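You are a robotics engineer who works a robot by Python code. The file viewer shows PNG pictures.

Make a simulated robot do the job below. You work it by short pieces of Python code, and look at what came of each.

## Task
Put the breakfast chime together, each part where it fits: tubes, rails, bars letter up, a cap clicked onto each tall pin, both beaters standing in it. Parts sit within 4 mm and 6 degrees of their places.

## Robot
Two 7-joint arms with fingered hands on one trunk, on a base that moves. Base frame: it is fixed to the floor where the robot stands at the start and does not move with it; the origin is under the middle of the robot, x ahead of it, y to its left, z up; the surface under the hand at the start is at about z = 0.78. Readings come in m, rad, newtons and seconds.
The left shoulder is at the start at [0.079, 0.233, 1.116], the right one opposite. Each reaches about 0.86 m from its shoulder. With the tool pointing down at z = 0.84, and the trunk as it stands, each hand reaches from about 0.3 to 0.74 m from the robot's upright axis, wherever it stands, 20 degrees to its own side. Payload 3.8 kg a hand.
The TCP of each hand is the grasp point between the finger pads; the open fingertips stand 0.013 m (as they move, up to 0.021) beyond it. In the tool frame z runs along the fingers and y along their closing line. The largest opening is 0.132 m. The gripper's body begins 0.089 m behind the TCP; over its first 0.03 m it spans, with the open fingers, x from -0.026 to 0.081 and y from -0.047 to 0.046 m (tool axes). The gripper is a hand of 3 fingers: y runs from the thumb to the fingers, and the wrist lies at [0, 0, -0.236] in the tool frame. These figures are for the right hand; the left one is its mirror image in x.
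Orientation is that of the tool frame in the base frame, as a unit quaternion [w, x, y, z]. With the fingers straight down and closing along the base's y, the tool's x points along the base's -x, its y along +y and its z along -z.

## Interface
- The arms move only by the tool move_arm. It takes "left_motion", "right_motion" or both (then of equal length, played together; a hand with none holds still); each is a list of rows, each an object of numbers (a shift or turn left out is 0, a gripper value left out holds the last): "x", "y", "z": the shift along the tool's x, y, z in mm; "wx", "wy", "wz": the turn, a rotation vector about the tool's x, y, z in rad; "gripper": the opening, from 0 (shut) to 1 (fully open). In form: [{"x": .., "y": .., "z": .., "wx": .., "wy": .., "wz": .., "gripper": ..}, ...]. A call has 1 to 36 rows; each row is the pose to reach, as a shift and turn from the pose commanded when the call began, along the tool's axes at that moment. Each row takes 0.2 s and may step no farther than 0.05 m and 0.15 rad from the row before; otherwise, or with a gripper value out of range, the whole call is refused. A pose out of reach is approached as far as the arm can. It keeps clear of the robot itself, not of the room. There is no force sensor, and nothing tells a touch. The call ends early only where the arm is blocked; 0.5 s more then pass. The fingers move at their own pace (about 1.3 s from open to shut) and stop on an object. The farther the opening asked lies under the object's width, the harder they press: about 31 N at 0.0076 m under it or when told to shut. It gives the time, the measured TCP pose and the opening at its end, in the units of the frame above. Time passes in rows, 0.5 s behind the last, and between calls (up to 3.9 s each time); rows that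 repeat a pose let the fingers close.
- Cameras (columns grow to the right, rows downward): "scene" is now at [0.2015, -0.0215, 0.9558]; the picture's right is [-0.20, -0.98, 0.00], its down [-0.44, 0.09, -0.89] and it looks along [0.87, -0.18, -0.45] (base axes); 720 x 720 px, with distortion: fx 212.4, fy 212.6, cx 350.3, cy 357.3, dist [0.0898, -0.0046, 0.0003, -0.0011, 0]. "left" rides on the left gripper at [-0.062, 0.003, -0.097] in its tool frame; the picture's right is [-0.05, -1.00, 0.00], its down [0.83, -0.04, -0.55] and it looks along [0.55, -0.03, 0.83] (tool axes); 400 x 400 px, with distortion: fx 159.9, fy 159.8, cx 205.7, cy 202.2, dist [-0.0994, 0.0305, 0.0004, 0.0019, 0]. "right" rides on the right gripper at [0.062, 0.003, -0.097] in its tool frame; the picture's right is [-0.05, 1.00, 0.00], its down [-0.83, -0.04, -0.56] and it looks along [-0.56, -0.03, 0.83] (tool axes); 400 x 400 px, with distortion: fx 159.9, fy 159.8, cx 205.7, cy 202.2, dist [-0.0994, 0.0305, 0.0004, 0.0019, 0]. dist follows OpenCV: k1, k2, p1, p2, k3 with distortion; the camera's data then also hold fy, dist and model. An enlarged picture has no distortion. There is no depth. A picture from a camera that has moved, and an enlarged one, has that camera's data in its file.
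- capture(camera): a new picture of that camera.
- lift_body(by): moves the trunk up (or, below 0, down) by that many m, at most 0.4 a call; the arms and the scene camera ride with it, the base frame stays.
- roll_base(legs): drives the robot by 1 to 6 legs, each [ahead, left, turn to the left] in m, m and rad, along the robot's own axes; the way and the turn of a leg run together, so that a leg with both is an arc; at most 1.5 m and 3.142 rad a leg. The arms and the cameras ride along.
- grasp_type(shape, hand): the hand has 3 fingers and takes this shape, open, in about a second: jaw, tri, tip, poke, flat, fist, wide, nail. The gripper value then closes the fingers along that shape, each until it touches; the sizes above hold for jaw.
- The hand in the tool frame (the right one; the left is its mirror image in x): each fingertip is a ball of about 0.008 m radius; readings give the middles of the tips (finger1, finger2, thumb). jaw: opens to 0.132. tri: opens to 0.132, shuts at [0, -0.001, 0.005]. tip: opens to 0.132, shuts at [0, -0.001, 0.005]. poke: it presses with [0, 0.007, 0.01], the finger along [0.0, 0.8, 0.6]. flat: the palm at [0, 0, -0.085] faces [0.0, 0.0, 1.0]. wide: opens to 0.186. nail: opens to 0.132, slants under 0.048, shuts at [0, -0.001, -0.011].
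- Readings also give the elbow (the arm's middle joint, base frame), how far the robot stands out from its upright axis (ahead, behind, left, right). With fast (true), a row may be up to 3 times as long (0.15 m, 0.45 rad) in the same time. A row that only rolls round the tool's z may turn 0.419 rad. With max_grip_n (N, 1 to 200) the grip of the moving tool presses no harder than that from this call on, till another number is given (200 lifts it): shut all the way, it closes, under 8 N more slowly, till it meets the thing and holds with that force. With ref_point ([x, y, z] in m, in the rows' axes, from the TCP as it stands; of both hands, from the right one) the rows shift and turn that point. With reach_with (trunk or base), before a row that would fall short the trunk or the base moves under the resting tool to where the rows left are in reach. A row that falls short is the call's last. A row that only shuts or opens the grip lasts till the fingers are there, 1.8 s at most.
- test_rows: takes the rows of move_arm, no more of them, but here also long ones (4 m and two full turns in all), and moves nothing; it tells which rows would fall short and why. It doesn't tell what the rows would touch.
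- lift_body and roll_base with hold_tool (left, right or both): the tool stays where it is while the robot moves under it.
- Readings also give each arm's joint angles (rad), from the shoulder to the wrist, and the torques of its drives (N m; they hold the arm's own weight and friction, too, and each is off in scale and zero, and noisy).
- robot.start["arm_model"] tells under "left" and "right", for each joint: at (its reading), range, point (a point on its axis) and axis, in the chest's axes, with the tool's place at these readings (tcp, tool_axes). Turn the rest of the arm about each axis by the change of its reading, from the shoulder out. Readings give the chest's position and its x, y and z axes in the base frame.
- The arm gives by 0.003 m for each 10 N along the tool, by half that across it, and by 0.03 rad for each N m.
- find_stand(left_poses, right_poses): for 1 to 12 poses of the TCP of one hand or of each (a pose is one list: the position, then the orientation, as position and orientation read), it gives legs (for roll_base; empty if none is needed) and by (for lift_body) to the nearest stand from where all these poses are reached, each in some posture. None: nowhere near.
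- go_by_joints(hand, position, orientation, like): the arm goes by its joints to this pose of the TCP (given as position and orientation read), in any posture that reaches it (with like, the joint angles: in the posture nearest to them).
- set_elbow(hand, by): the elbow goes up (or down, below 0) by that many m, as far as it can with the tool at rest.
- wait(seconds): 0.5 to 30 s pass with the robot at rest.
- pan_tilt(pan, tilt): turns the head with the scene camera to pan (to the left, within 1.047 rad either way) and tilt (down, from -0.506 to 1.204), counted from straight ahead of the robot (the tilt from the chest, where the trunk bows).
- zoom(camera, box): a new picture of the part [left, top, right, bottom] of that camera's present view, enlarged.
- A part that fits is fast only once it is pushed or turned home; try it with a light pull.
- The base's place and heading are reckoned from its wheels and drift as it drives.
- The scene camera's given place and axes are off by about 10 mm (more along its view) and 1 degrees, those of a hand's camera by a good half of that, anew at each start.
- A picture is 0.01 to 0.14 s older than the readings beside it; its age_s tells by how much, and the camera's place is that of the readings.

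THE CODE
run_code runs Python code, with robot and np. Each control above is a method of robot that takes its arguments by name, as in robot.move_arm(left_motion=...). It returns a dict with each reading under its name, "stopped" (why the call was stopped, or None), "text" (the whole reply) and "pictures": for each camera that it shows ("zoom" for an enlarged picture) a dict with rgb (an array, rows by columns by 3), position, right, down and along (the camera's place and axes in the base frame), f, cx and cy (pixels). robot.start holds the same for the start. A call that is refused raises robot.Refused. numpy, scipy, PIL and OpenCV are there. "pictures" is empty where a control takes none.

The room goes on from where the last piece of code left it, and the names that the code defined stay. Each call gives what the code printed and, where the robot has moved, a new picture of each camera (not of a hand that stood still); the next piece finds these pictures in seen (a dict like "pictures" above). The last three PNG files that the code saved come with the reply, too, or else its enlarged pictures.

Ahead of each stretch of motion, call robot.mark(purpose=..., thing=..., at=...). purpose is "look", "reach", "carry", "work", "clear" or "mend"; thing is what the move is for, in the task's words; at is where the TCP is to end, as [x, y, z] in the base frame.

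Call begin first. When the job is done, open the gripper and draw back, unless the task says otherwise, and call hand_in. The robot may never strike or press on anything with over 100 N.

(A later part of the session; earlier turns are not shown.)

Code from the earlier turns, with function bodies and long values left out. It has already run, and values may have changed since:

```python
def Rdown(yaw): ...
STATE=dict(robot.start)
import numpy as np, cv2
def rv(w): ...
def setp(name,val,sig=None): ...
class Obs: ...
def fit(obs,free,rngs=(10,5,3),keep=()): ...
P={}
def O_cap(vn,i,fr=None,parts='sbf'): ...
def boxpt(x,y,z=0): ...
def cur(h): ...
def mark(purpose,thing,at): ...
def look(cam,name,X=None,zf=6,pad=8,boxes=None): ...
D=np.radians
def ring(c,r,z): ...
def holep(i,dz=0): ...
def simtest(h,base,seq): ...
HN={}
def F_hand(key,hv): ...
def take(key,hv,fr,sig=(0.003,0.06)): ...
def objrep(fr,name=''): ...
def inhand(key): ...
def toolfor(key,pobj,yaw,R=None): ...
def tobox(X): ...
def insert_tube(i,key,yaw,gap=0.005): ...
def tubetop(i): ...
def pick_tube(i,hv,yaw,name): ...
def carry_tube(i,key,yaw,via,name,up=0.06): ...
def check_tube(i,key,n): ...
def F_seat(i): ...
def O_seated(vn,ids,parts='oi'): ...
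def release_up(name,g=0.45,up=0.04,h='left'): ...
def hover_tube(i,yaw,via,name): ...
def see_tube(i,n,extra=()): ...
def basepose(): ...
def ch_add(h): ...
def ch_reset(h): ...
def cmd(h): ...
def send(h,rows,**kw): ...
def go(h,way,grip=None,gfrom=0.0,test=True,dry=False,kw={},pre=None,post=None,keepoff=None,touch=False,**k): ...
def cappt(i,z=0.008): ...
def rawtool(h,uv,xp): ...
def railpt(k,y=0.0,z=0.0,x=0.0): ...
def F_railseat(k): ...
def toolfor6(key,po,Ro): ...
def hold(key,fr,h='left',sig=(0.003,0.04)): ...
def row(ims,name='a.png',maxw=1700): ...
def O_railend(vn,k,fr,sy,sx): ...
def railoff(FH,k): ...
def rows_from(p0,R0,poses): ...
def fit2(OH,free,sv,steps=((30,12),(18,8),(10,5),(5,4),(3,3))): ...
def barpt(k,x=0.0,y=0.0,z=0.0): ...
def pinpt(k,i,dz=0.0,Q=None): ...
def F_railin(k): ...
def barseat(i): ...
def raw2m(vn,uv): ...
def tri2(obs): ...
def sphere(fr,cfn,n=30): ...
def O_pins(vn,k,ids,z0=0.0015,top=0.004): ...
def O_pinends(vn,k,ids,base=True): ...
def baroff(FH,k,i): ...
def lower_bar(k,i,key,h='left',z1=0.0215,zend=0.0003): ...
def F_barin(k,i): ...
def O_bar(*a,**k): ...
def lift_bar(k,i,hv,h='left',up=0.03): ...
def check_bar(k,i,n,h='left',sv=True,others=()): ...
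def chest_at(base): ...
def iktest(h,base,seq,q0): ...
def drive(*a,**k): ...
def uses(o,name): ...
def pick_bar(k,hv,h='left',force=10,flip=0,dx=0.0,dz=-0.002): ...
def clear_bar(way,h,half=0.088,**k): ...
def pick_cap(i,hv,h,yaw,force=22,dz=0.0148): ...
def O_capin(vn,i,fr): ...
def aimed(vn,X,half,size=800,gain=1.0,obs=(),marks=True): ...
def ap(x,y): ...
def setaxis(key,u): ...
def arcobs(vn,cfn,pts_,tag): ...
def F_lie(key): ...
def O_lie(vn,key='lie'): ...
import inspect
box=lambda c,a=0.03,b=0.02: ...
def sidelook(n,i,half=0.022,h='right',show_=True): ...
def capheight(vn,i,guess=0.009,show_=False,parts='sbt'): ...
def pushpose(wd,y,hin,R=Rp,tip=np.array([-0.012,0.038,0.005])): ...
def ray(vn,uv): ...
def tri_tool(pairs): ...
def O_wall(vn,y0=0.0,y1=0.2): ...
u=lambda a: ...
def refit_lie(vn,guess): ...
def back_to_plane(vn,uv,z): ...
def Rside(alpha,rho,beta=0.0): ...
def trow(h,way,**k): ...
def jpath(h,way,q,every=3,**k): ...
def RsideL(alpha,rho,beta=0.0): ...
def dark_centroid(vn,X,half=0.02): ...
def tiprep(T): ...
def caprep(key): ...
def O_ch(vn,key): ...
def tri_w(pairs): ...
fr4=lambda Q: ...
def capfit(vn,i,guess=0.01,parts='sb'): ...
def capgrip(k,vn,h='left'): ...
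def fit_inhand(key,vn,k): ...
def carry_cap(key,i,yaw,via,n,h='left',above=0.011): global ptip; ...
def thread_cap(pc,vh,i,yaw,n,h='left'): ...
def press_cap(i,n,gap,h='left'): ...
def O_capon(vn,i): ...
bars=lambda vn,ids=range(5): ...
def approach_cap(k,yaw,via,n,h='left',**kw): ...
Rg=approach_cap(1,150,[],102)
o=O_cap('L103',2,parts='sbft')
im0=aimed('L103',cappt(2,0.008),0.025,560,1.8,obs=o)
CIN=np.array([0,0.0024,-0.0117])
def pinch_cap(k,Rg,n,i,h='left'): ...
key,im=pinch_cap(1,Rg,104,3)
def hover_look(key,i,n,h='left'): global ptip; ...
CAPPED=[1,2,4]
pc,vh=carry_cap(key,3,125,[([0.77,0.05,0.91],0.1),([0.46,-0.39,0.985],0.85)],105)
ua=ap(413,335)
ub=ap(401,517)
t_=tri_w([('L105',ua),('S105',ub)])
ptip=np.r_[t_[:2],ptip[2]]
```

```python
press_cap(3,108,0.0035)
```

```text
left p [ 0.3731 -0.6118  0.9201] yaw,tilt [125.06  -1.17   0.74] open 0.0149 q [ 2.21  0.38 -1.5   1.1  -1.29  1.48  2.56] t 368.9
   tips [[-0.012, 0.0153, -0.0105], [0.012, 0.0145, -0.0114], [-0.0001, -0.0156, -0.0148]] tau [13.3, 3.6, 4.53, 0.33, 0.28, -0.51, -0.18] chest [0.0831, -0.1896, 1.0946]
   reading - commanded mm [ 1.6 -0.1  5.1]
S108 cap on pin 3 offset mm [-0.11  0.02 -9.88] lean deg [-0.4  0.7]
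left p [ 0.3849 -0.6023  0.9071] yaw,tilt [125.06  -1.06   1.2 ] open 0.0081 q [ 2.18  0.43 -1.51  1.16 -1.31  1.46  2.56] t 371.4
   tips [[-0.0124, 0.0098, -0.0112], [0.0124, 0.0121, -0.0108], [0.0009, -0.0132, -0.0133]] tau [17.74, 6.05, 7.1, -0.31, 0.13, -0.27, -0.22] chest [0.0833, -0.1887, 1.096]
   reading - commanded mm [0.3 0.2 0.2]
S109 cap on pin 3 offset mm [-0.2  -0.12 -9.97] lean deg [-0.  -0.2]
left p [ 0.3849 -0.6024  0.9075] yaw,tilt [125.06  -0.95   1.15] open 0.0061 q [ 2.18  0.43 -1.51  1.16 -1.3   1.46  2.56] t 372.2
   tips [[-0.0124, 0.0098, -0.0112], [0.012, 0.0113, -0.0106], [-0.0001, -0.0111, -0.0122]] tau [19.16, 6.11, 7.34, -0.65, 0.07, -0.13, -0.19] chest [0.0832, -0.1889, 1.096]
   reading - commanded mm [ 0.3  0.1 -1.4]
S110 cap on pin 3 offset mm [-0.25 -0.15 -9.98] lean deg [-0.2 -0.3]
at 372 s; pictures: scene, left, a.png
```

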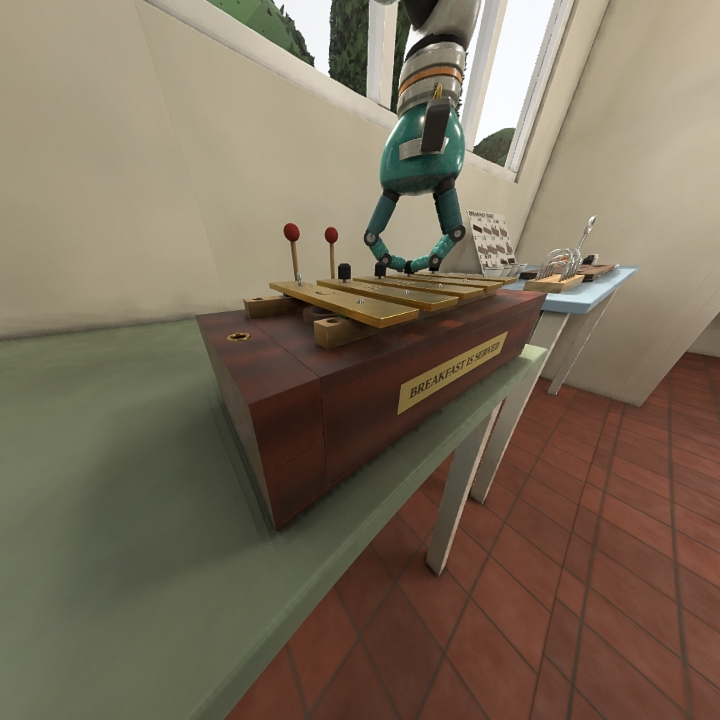

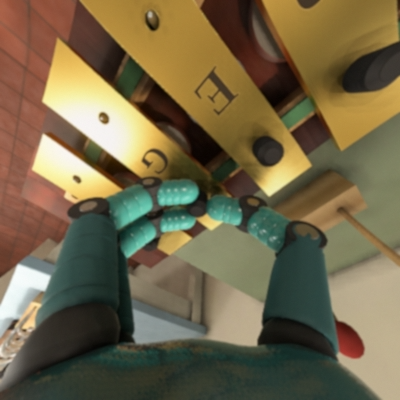

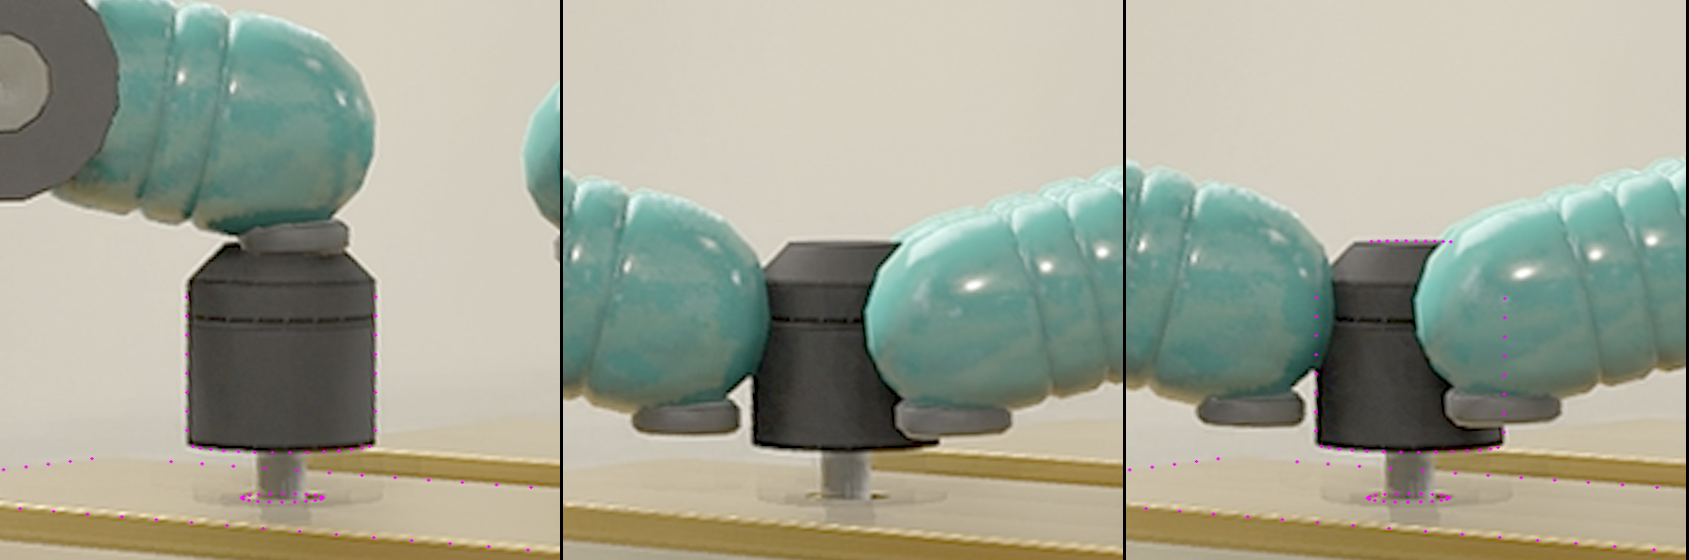

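```python
CAPPED=[1,2,3,4]
p,R=cur('left')
via=[(p+[0,0,0.05],R,0.02),(np.array([0.47,-0.37,0.985]),Rdown(D(128))),(np.array([0.77,0.14,0.90]),Rdown(D(148)))]
Rg=approach_cap(2,150,via,111,pre=0.018/0.132,gfrom=1.2,grip=0.026/0.132,kw=dict(max_grip_n=20),v=0.045)
```

```text
left p [0.8095 0.1898 0.8041] yaw,tilt [150.19  -1.46   0.75] open 0.0255 q [ 1.54  1.84 -2.14  0.84 -0.54  1.11  0.83] t 379.5
   tips [[-0.0121, 0.0208, -0.0104], [0.0115, 0.0208, -0.0111], [0.0002, -0.0219, -0.012]] tau [3.9, 10.0, 3.12, -3.26, -0.09, -0.06, -0.15] chest [0.0816, -0.1896, 1.0974]
   reading - commanded mm [ 0.5 -0.5 -0.2]
[0.8084 0.1876] cap in tool [ 0.1  2.1 14.3]
at 380 s; pictures: scene, left, a.png
```

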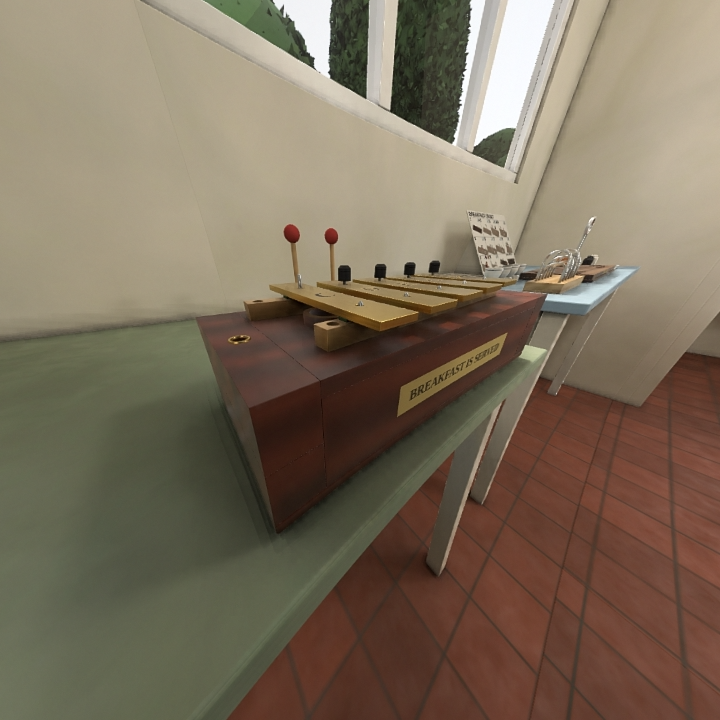

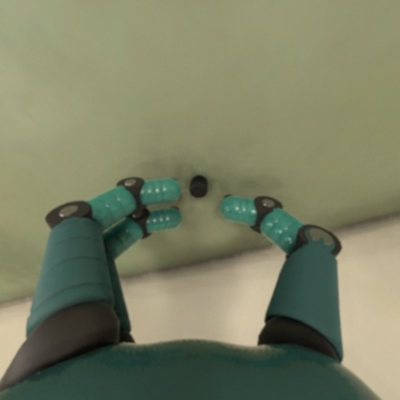

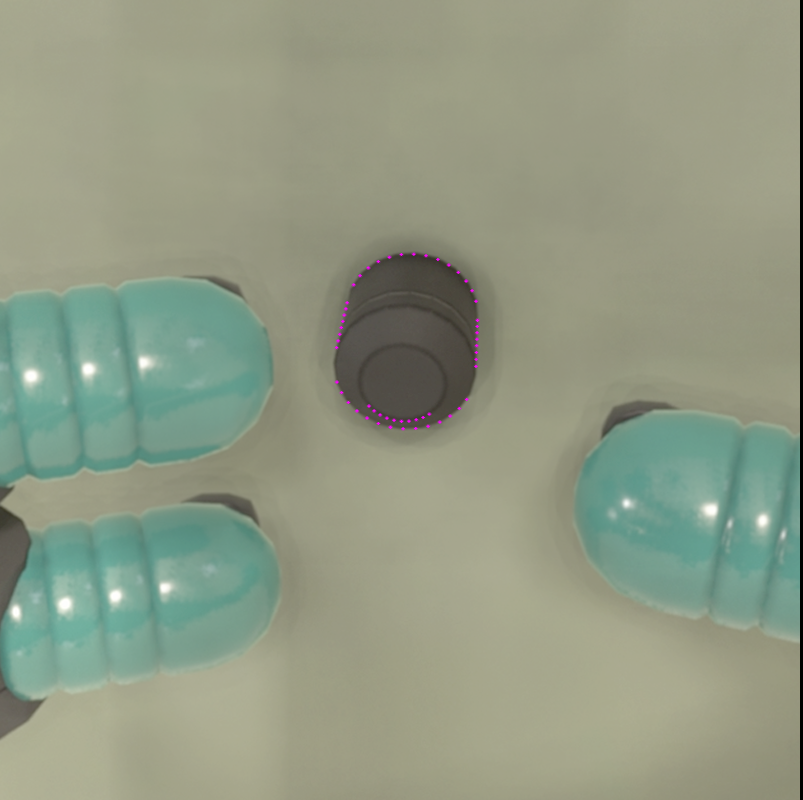

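```python
key,im=pinch_cap(2,Rg,112,0); row([im])
```

```text
left p [0.8087 0.1892 0.7792] yaw,tilt [149.71  -1.3    0.47] open 0.007 q [ 1.46  1.8  -2.16  0.84 -0.45  1.05  0.79] t 382.0
   tips [[-0.0118, 0.009, -0.0119], [0.0128, 0.0091, -0.0112], [-0.0004, -0.0147, -0.0132]] tau [3.58, 10.7, 2.76, -3.72, -0.01, -0.04, -0.18] chest [0.0816, -0.1895, 1.0974]
   reading - commanded mm [-0.3 -0.5  0.6]
left p [0.809  0.1885 0.7991] yaw,tilt [149.71  -1.3    0.47] open 0.0058 q [ 1.52  1.84 -2.13  0.86 -0.54  1.09  0.83] t 383.2
   tips [[-0.0118, 0.0086, -0.0117], [0.0123, 0.0104, -0.0108], [0.0003, -0.0128, -0.012]] tau [4.0, 10.23, 3.42, -3.86, -0.1, 0.05, -0.16] chest [0.0815, -0.1895, 1.0974]
   reading - commanded mm [-0.  -1.   0.4]
h_k2 bottom mm [-0.2  0.8 -2.1] middle [  0.1   1.5 -10.1] axis [ 0.036  0.079 -0.996] rho 65.4 towards wrist 85.0
at 383 s; pictures: scene, left, a.png
```

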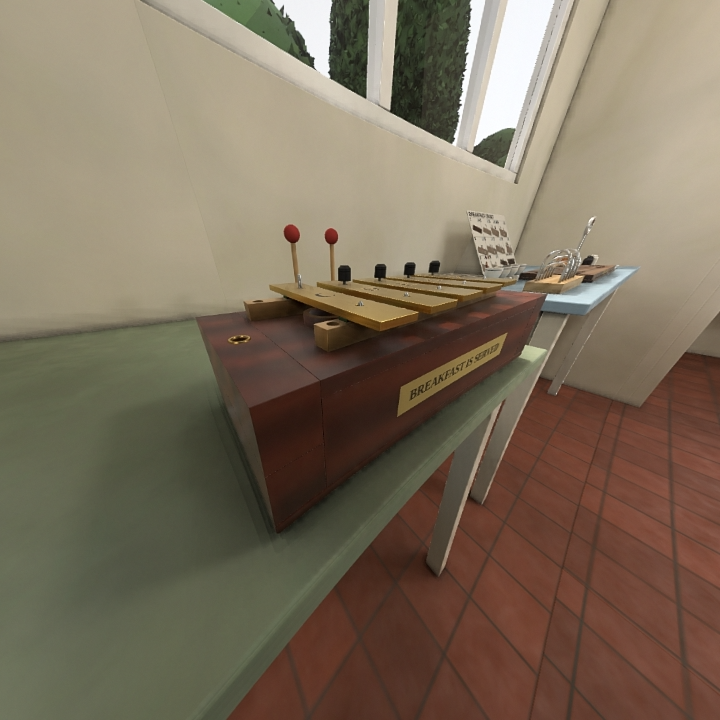

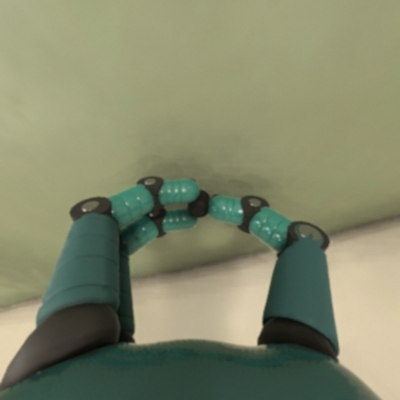

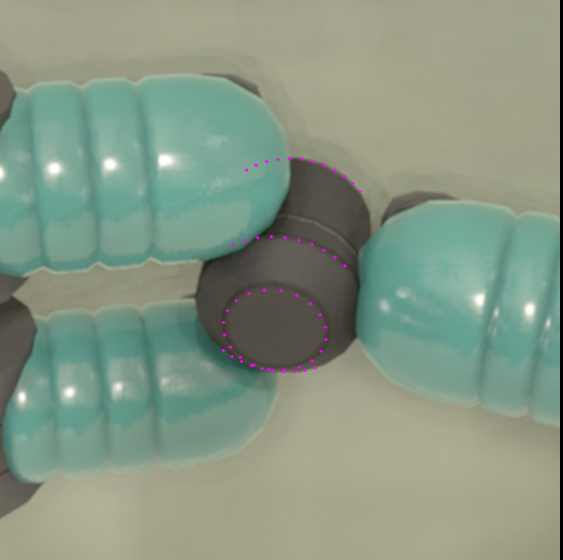

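```python
d,Ri=inhand(key); HN[key]=rv([-0.03,0,0])@Ri if (rv([-0.03,0,0])@Ri)[1,2]<Ri[1,2] else rv([0.03,0,0])@Ri; setp(key,np.r_[d+[0,0.0005,-0.0004],0,0,0],[0.002]*3+[0.05]*3); caprep(key)
pc,vh=carry_cap(key,0,-35,[([0.76,0.12,0.89],Rdown(D(130))),([0.61,-0.13,0.95],Rdown(D(55))),([0.45,-0.38,0.98],Rdown(D(-20)))],113)
```

```text
h_k2 bottom mm [-0.2  1.3 -2.5] middle [  0.1   1.7 -10.5] axis [ 0.036  0.049 -0.998] rho 53.5 towards wrist 86.5
to [ 0.4121 -0.439   0.928 ] [-35.    3.5   0.1]
left p [ 0.4129 -0.4387  0.9278] yaw,tilt [-35.07   3.34  -0.1 ] open 0.0046 q [ 2.05  0.87 -1.35  1.85 -1.35  1.58  0.03] t 389.5
   tips [[-0.0123, 0.009, -0.0101], [0.0121, 0.0088, -0.0108], [-0.0004, -0.014, -0.0117]] tau [14.64, 4.77, 7.16, 0.19, -0.05, -0.09, -0.17] chest [0.0818, -0.19, 1.0988]
   reading - commanded mm [ 0.7  0.3 -0.2]
[-0.9418  1.7031  0.7586 -1.9282  3.1536 -5.0342] [ 0.5513  0.1981 -1.0145 -1.4706 -5.0996 -2.8235] [ 0.6193  0.4893 -1.9892  0.0546]
h_k2 bottom mm [-0.1  0.7 -1.2] middle [ 0.1  1.3 -9.2] axis [ 0.021  0.079 -0.997] rho 74.8 towards wrist 85.3
cap-pin mm [-1.62  0.56  9.91] lean [1.6 1. ]
at 389 s; pictures: scene, left, a.png
```

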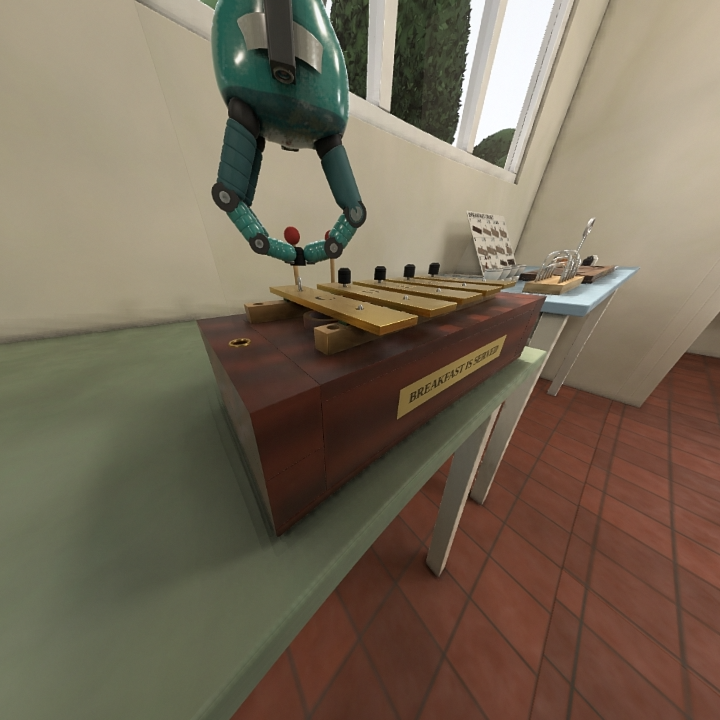

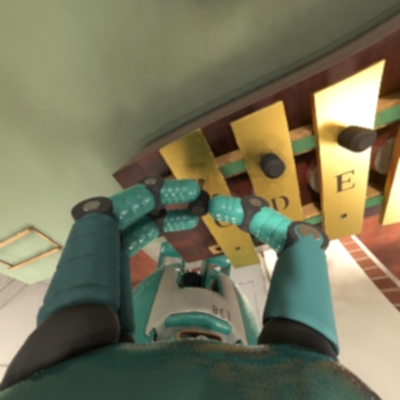

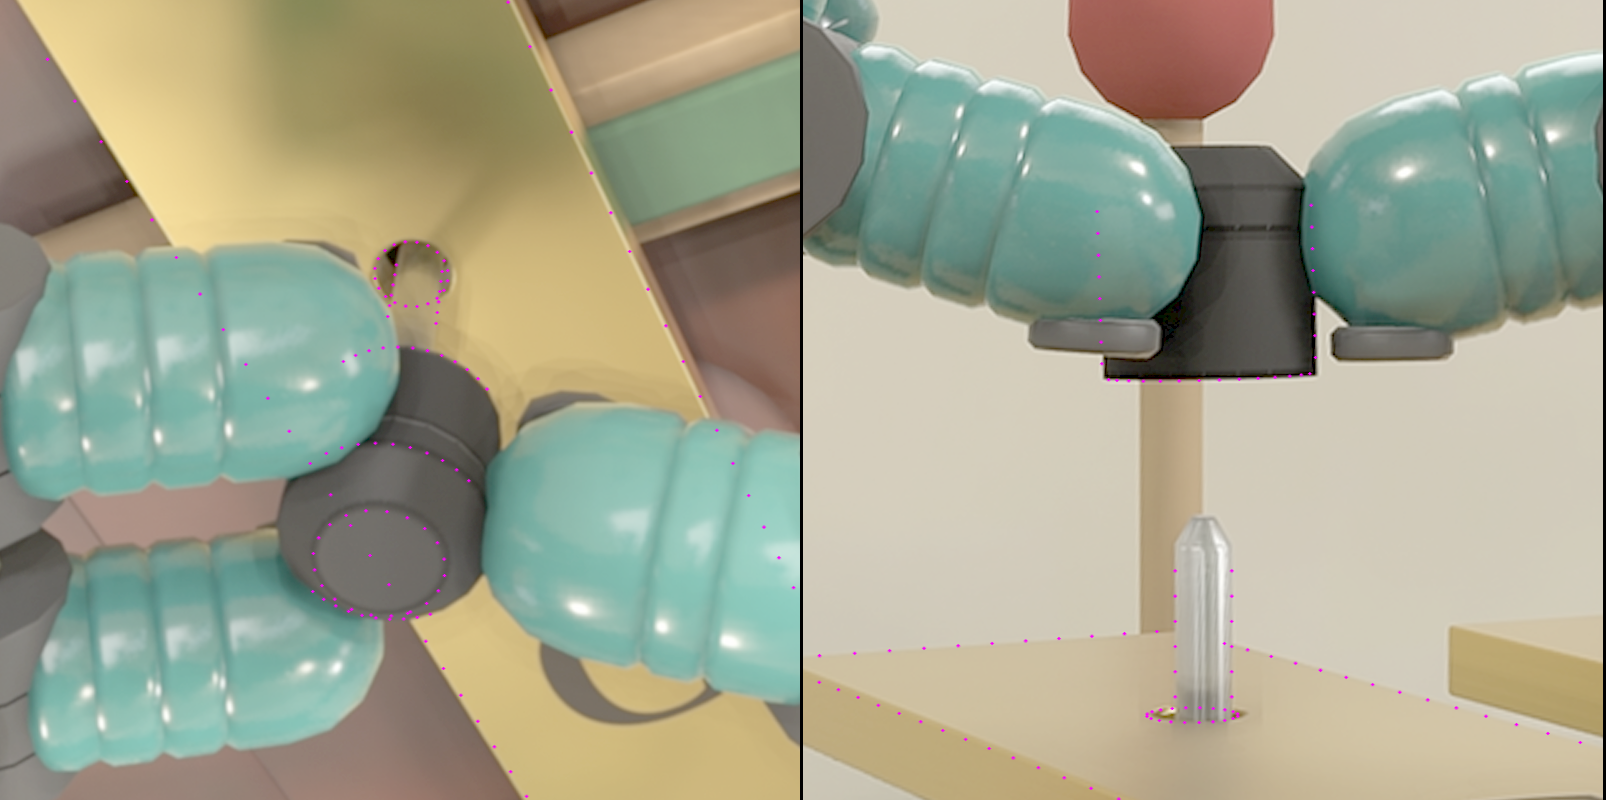

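```python
ph=thread_cap(pc,vh,0,-35,114)
```

```text
left p [ 0.4141 -0.4395  0.908 ] yaw,tilt [-35.07   3.34  -0.1 ] open 0.0049 q [ 2.02  0.86 -1.36  1.86 -1.39  1.56  0.03] t 390.9
   tips [[-0.0123, 0.009, -0.0101], [0.0121, 0.0088, -0.0108], [0.0006, -0.0122, -0.0136]] tau [14.4, 4.45, 6.83, -0.61, -0.54, -0.09, -0.24] chest [0.0816, -0.1898, 1.0988]
   reading - commanded mm [ 0.3  0.  -0.7]
S114 cap on pin 0 offset mm [-0.36 -0.59 -7.57] lean deg [2.6 2.2]
offset cmd-true [ 1.3 -1.6 -0.3]
left p [ 0.4225 -0.4267  0.9271] yaw,tilt [-34.82   0.99  -1.04] open 0.014 q [ 2.04  0.94 -1.33  1.93 -1.39  1.56  0.04] t 393.0
   tips [[-0.0121, 0.0151, -0.01], [0.0111, 0.0144, -0.0106], [0.0002, -0.0171, -0.0115]] tau [14.24, 4.26, 7.45, -0.11, 0.03, 0.03, -0.24] chest [0.0819, -0.19, 1.0988]
   reading - commanded mm [-0.3  0.3  0.7]
S115 cap on pin 0 offset mm [-0.44 -0.62 -8.75] lean deg [-0.6  0.4]
at 393 s; pictures: scene, left, a.png
```

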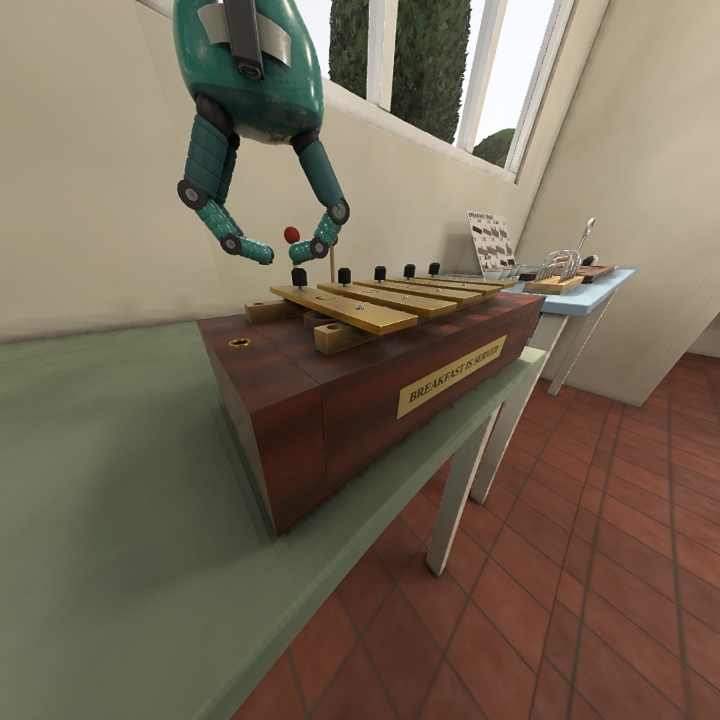

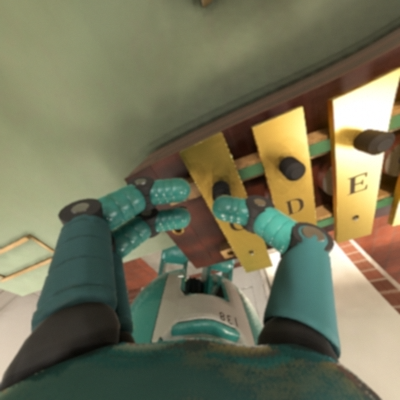

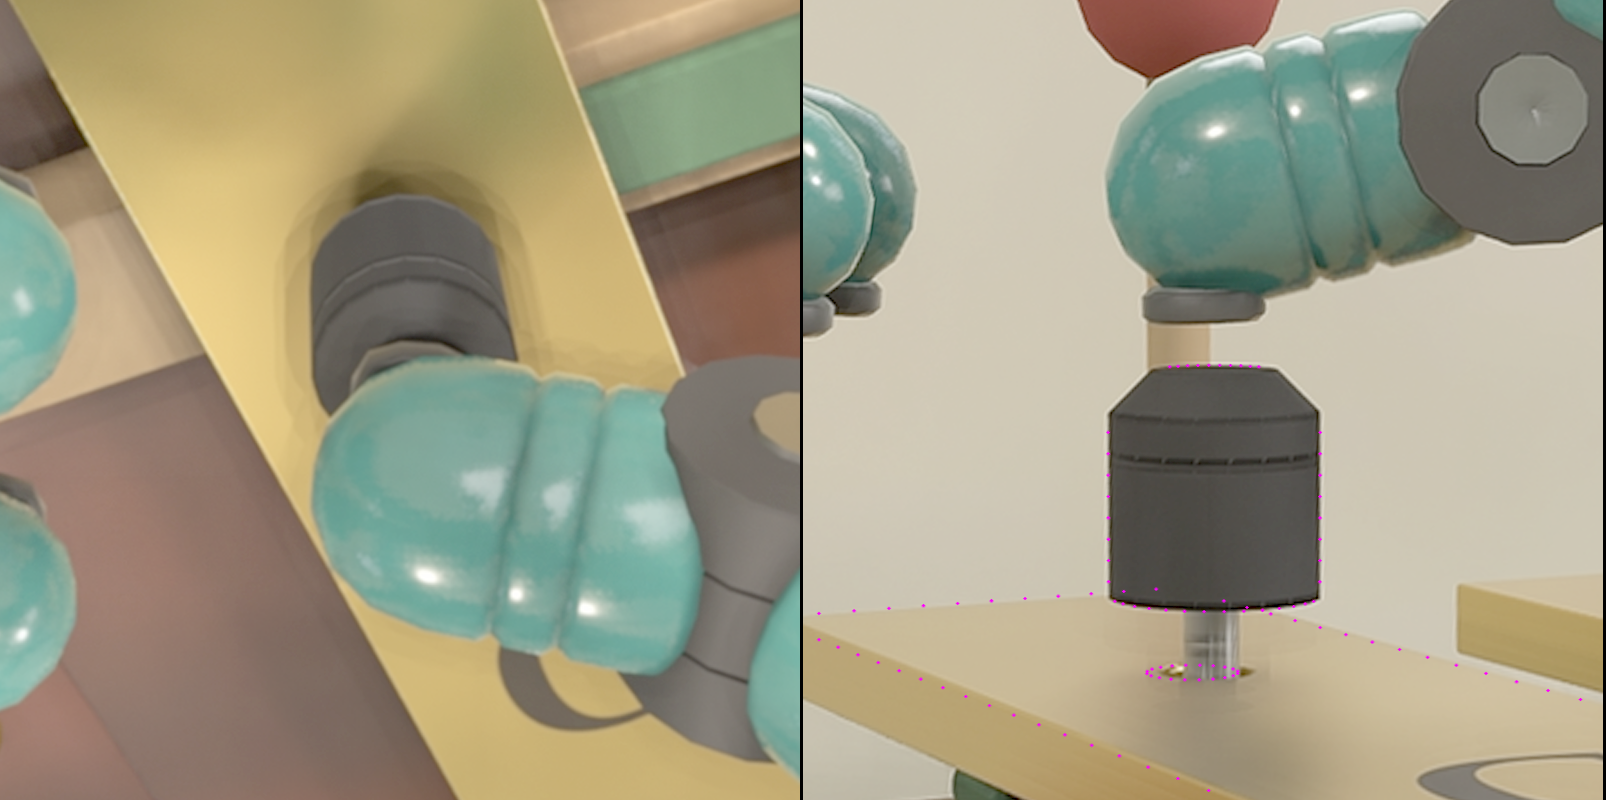

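```python
press_cap(0,116,0.0034)
```

```text
left p [ 0.4209 -0.427   0.9198] yaw,tilt [-34.93   0.45  -0.86] open 0.0147 q [ 2.02  0.93 -1.34  1.94 -1.41  1.54  0.04] t 394.7
   tips [[-0.0121, 0.0151, -0.01], [0.0111, 0.0144, -0.0106], [-0.0007, -0.0133, -0.0139]] tau [10.22, 4.18, 3.47, 0.28, -0.23, 0.38, -0.2] chest [0.0808, -0.1891, 1.0998]
   reading - commanded mm [-1.9  0.   5. ]
S116 cap on pin 0 offset mm [ -0.42  -0.68 -10.22] lean deg [ 0.1 -0. ]
left p [ 0.4125 -0.44    0.9056] yaw,tilt [-34.82   1.03  -0.93] open 0.008 q [ 2.04  0.88 -1.38  1.9  -1.42  1.52  0.06] t 397.3
   tips [[-0.0128, 0.0088, -0.0114], [0.0117, 0.0109, -0.0114], [0.0001, -0.0128, -0.0129]] tau [15.2, 4.39, 7.15, -0.4, -0.09, 0.08, -0.2] chest [0.0814, -0.1894, 1.0956]
   reading - commanded mm [-1.   0.  -1.1]
S117 cap on pin 0 offset mm [ -0.42  -0.61 -10.12] lean deg [-0.2  0.9]
left p [ 0.4143 -0.4405  0.9085] yaw,tilt [-34.82   1.03  -0.93] open 0.0065 q [ 2.05  0.88 -1.37  1.9  -1.41  1.52  0.06] t 397.9
   tips [[-0.0118, 0.0088, -0.011], [0.0117, 0.0109, -0.0114], [-0.0002, -0.0124, -0.0125]] tau [15.82, 5.08, 7.98, -0.35, 0.05, 0.17, -0.17] chest [0.0815, -0.1896, 1.0956]
   reading - commanded mm [ 0.7 -0.5 -0.2]
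S118 cap on pin 0 offset mm [ -0.39  -0.62 -10.12] lean deg [0.1 1.3]
at 398 s; pictures: scene, left, a.png
```

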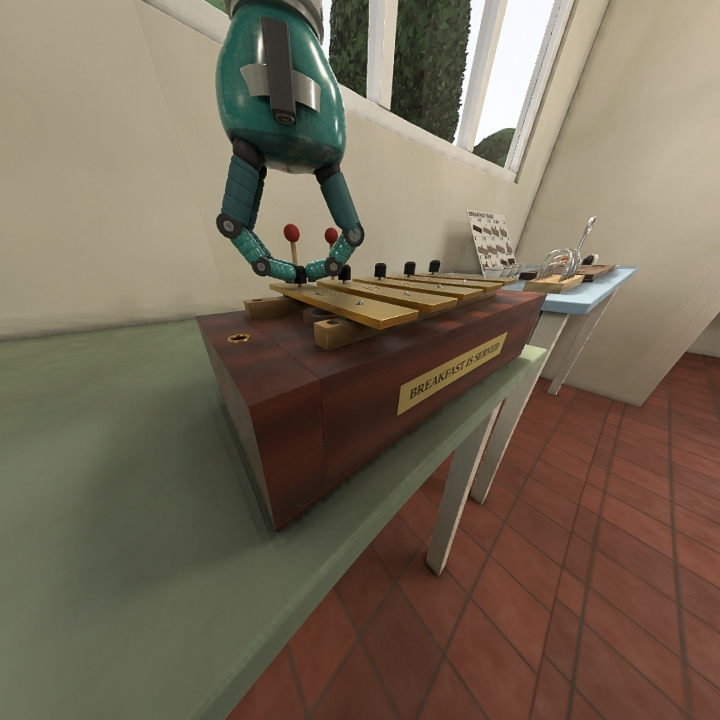

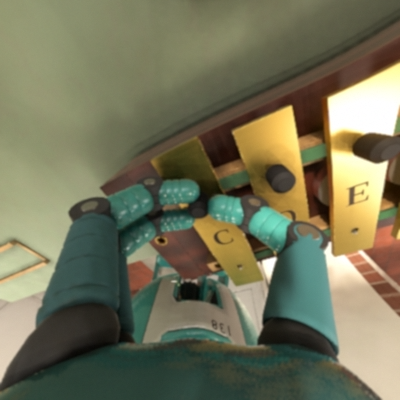

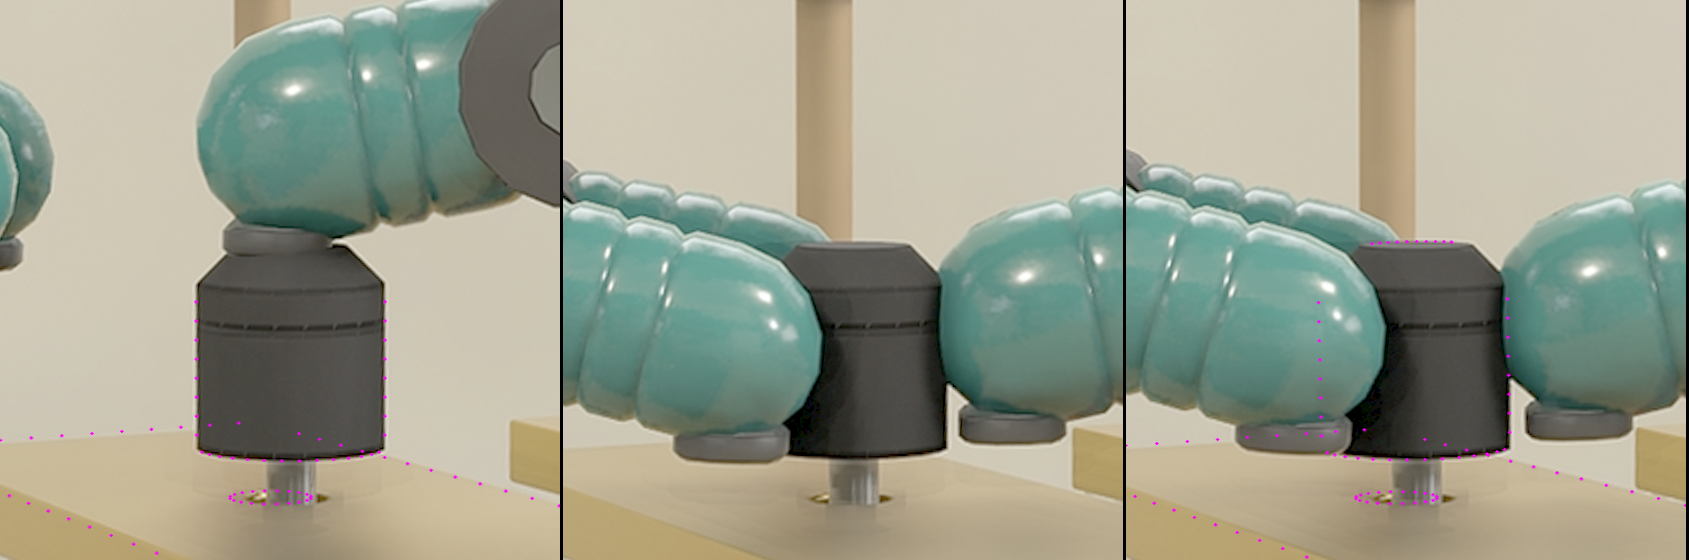

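```python
print(P['sock'],P['ball0'],P['ball1'],P['btd'],P['hb'])
def sockpt(i,Q=None):
    Q=Q or P; a=Q['box'][2]; s=1 if i==0 else -1
    return np.array(boxpt(0,s*0.188))*[1,1,0]+[0,0,Q['zt'][0]+Q['hb'][0]]
s0=sockpt(0); print(s0)
look('left','L119',X=[box(s0,0.025,0.02)]); look('scene','S119',X=[box(s0,0.025,0.02),box(P['ball0'],0.03,0.07),box(P['ball1'],0.03,0.07)])
look('right','R119',X=[box(P['ball0']-[0,0,0.08],0.04,0.11),box(P['ball1']-[0,0,0.08],0.04,0.11),box(sockpt(1),0.03,0.02)])
row([aimed('L119',s0,0.018,560,2.0),aimed('S119',s0,0.018,560,2.0),aimed('R119',np.array([0.5,-0.62,0.9]),0.14,560,1.5)])
```

```text
[-0.      0.1879  0.0071  0.0011] [ 0.5721 -0.5345  0.9617] [ 0.5647 -0.6139  0.9617] [0.0127 0.004 ] [0.0997]
[ 0.3731 -0.3565  0.8805]
at 398 s; pictures: a.png
```

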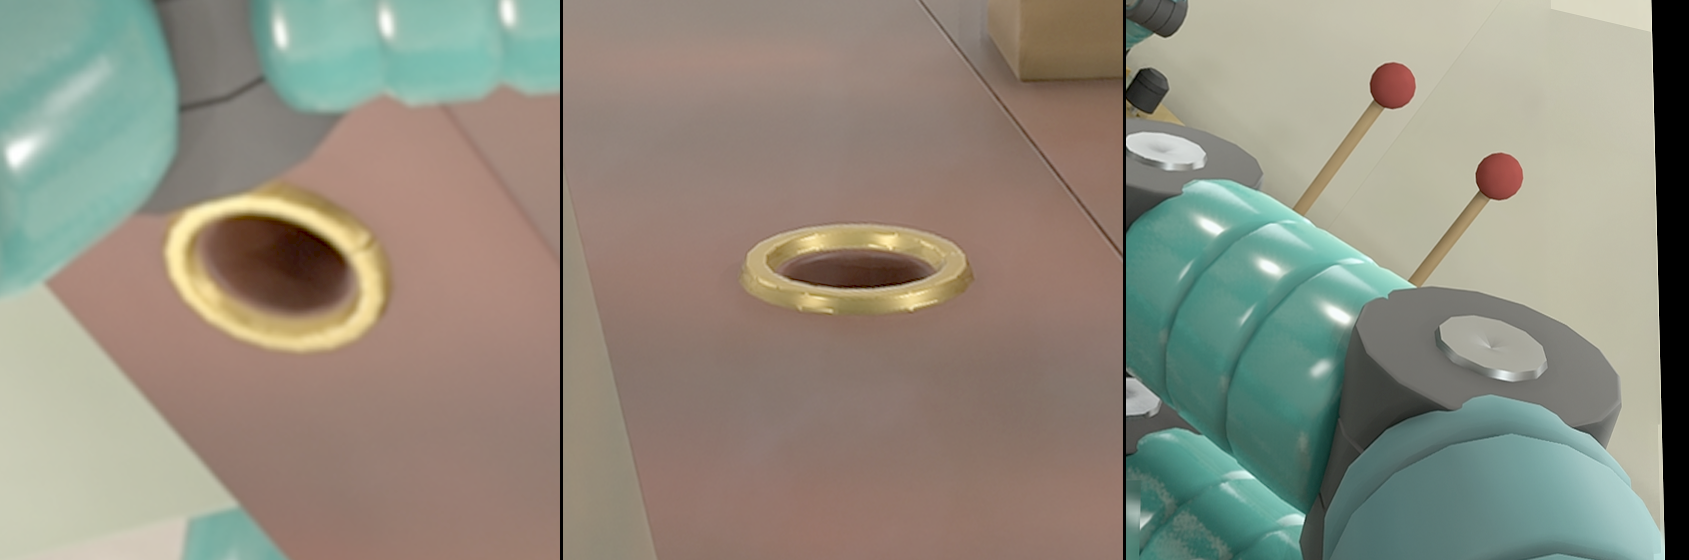

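```python
b0=np.array(P['ball0']); Rb=Rdown(D(-35))@rv([-0.025,0,0]); BIN=np.array([0,0.001,-0.0117]); pg=b0-Rb@BIN; print(pg)
p,R=cur('left')
way=[(p+[0,0,0.05],R,0.02),(np.array([0.50,-0.49,1.0]),Rb),(pg+[0,0,0.048],Rb),(pg+[0,0,0.035],Rb,0.012)]
print(trow('left',way+[(pg,Rb),(pg+[0,0,0.07],Rb),(np.array([0.5,-0.37,1.07]),Rb),(s0+[0,0,0.2],Rb),(s0+[0,0,0.07],Rb)],v=0.048))
mark('reach','beater',pg)
go('left',way,pre=0.018/0.132,gfrom=1.1,grip=0.042/0.132,kw=dict(max_grip_n=20),blend=0.03)
look('left','L120',zf=4); look('scene','S120',X=[box(b0,0.05,0.07),box(P['ball1'],0.03,0.07),box(pinpt('T',0,0.02),0.06,0.025)])
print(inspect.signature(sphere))
def O_ball(vn,cfn):
    def f(Q,cam):
        t=np.array(cfn(Q)); d=t-cam; L_=np.linalg.norm(d); d/=L_; r=Q['btd'][0]; a=np.cross(d,[0.3,0.2,1]); a/=np.linalg.norm(a); b=np.cross(d,a); an=np.linspace(0,2*np.pi,32,endpoint=False)
        return t-d*r*r/L_+r*np.sqrt(1-(r/L_)**2)*(np.cos(an)[:,None]*a+np.sin(an)[:,None]*b)
    return [Obs(vn,f,closed=True,tag='ball')]
ob=O_ball('L120',lambda Q:Q['ball0'])+O_ball('L120',lambda Q:Q['ball1'])+O_ball('S120',lambda Q:Q['ball0'])
row([aimed('L120',b0-[0,0,0.03],0.06,800,1.5,obs=ob),aimed('S120',b0,0.06,800,1.5,obs=ob)])
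```

```text
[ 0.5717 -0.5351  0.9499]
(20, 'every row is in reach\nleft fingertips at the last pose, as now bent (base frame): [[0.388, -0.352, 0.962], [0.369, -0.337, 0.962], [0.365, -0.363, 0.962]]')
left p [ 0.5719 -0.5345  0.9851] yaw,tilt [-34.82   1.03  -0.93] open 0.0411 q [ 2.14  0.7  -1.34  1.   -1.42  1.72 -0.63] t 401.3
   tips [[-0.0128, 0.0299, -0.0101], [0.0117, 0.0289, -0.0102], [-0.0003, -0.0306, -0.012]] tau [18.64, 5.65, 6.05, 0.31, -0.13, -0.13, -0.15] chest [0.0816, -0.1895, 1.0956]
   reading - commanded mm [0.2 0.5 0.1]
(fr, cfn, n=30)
at 401 s; pictures: scene, left, a.png
```

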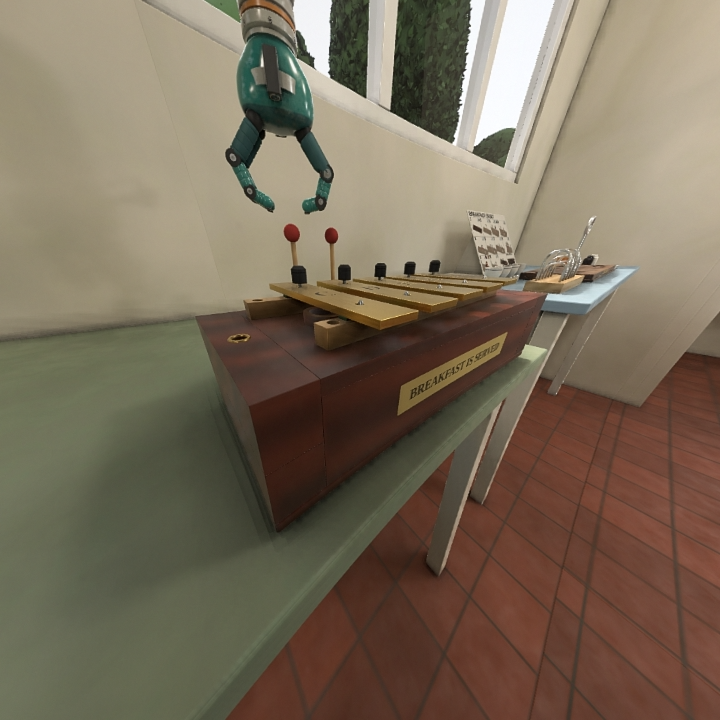

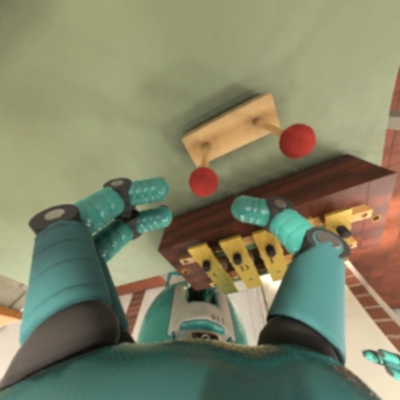

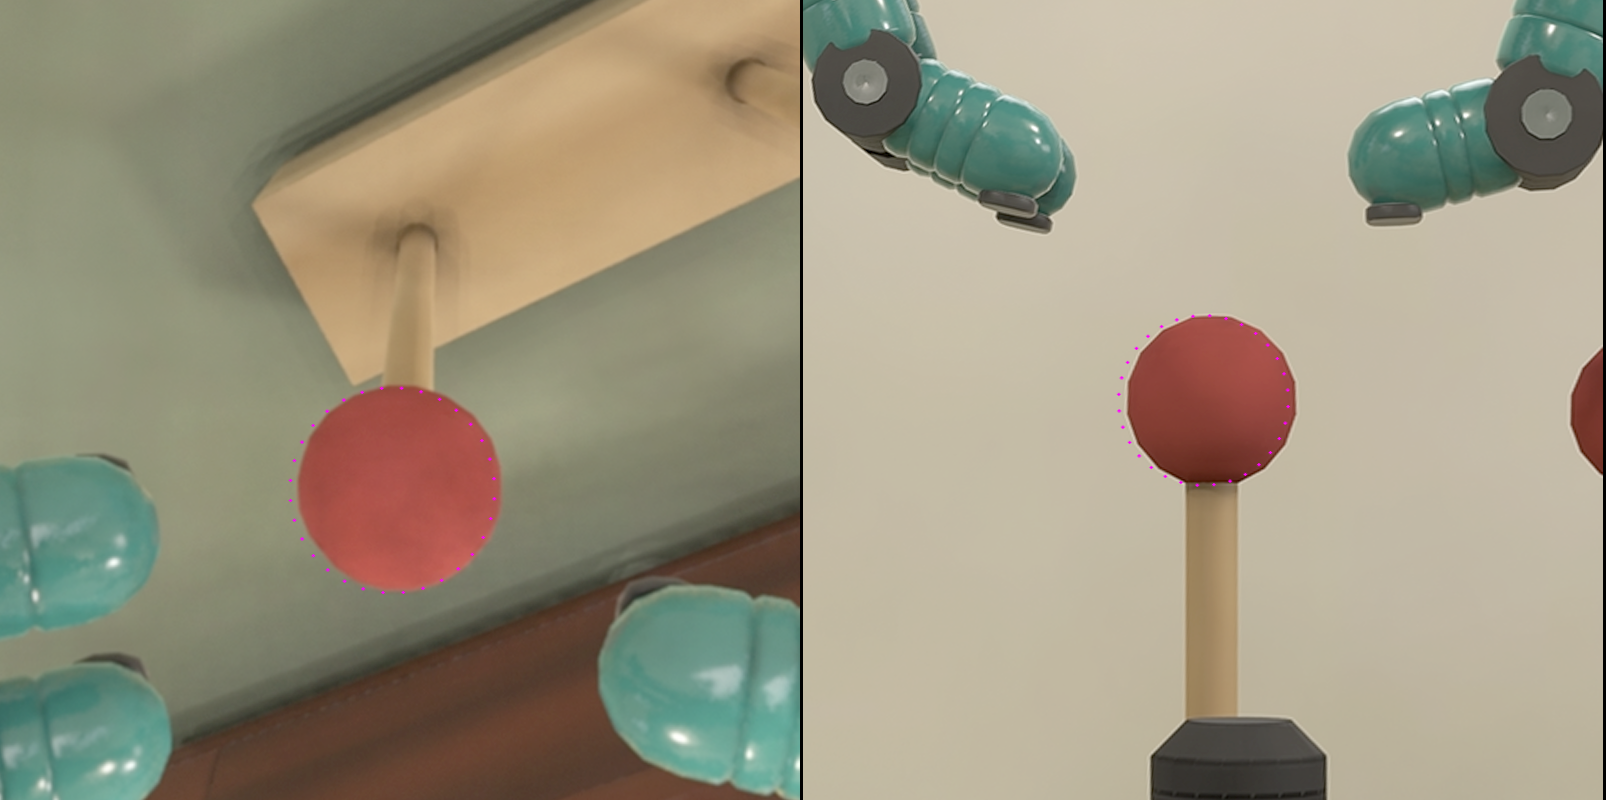

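```python
setp('ball0',P['ball0'].copy(),[0.003]*3); setp('ball1',P['ball1'].copy(),[0.003]*3)
ob=O_ball('L120',lambda Q:Q['ball0'])+O_ball('L120',lambda Q:Q['ball1'])+O_ball('S120',lambda Q:Q['ball0'])+O_ball('S120',lambda Q:Q['ball1'])
fit(ob,['ball0','ball1'],(16,8,4,3)); print(P['ball0'],P['ball1'])
aimed('L120',b0-[0,0,0.03],0.06,800); hole=back_to_plane('L120',ap(417,243),0.83); print('hole at z .83',hole, 'at .82',back_to_plane('L120',ap(417,243),0.82))
b0=np.array(P['ball0']); pg=b0-Rb@BIN
go('left',[(pg+[0,0,0.01],Rb,0.015),(pg,Rb,0.008)],blend=0.004,post=0.016/0.132,kw=dict(max_grip_n=8))
hold('h_b0',lambda Q:(np.array(Q['ball0']),np.eye(3)),'left')
look('left','L121',X=[box(b0,0.035,0.02),box(b0-[0,0,0.1],0.02,0.05)]); im=aimed('L121',b0-[0,0,0.02],0.05,560,1.5)
assert 0.016<STATE['left_opening']<0.026
p,R=cur('left'); mark('carry','beater',s0+[0,0,0.1])
go('left',[(p+[0,0,0.07],R,0.012)])
look('left','L122',X=[box(b0+[0,0,0.07],0.035,0.02),box(b0-[0,0,0.08],0.02,0.06)]); look('scene','S122',X=[box(b0+[0,0,0.02],0.05,0.09)])
row([im,aimed('L122',b0+[0,0,0.05],0.05,560,1.5),aimed('S122',b0+[0,0,0.03],0.09,560,1.5)])
```

```text
[ 0.5718 -0.5356  0.9616] [ 0.5642 -0.6145  0.9615]
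hole at z .83 [ 0.5711 -0.5346  0.83  ] at .82 [ 0.5691 -0.5331  0.82  ]
left p [ 0.5705 -0.5366  0.9507] yaw,tilt [-34.82   1.03  -0.93] open 0.0176 q [ 2.08  0.7  -1.35  1.04 -1.44  1.67 -0.6 ] t 403.9
   tips [[-0.0114, 0.0157, -0.0113], [0.0121, 0.0152, -0.0111], [0.0006, -0.0182, -0.0128]] tau [18.38, 5.44, 6.39, 0.26, -0.03, -0.04, -0.19] chest [0.0815, -0.1895, 1.0956]
   reading - commanded mm [-0.6  0.1  0.7]
left p [ 0.5701 -0.5358  1.0207] yaw,tilt [-35.43   1.42  -0.46] open 0.017 q [ 2.19  0.68 -1.32  0.92 -1.4   1.79 -0.67] t 405.8
   tips [[-0.0114, 0.0157, -0.0113], [0.0121, 0.0152, -0.0111], [0.0002, -0.0184, -0.0125]] tau [18.64, 4.64, 5.81, -0.08, -0.05, 0.01, -0.2] chest [0.0815, -0.1895, 1.0956]
   reading - commanded mm [-0.9  0.8  0.6]
at 406 s; pictures: scene, left, a.png
```

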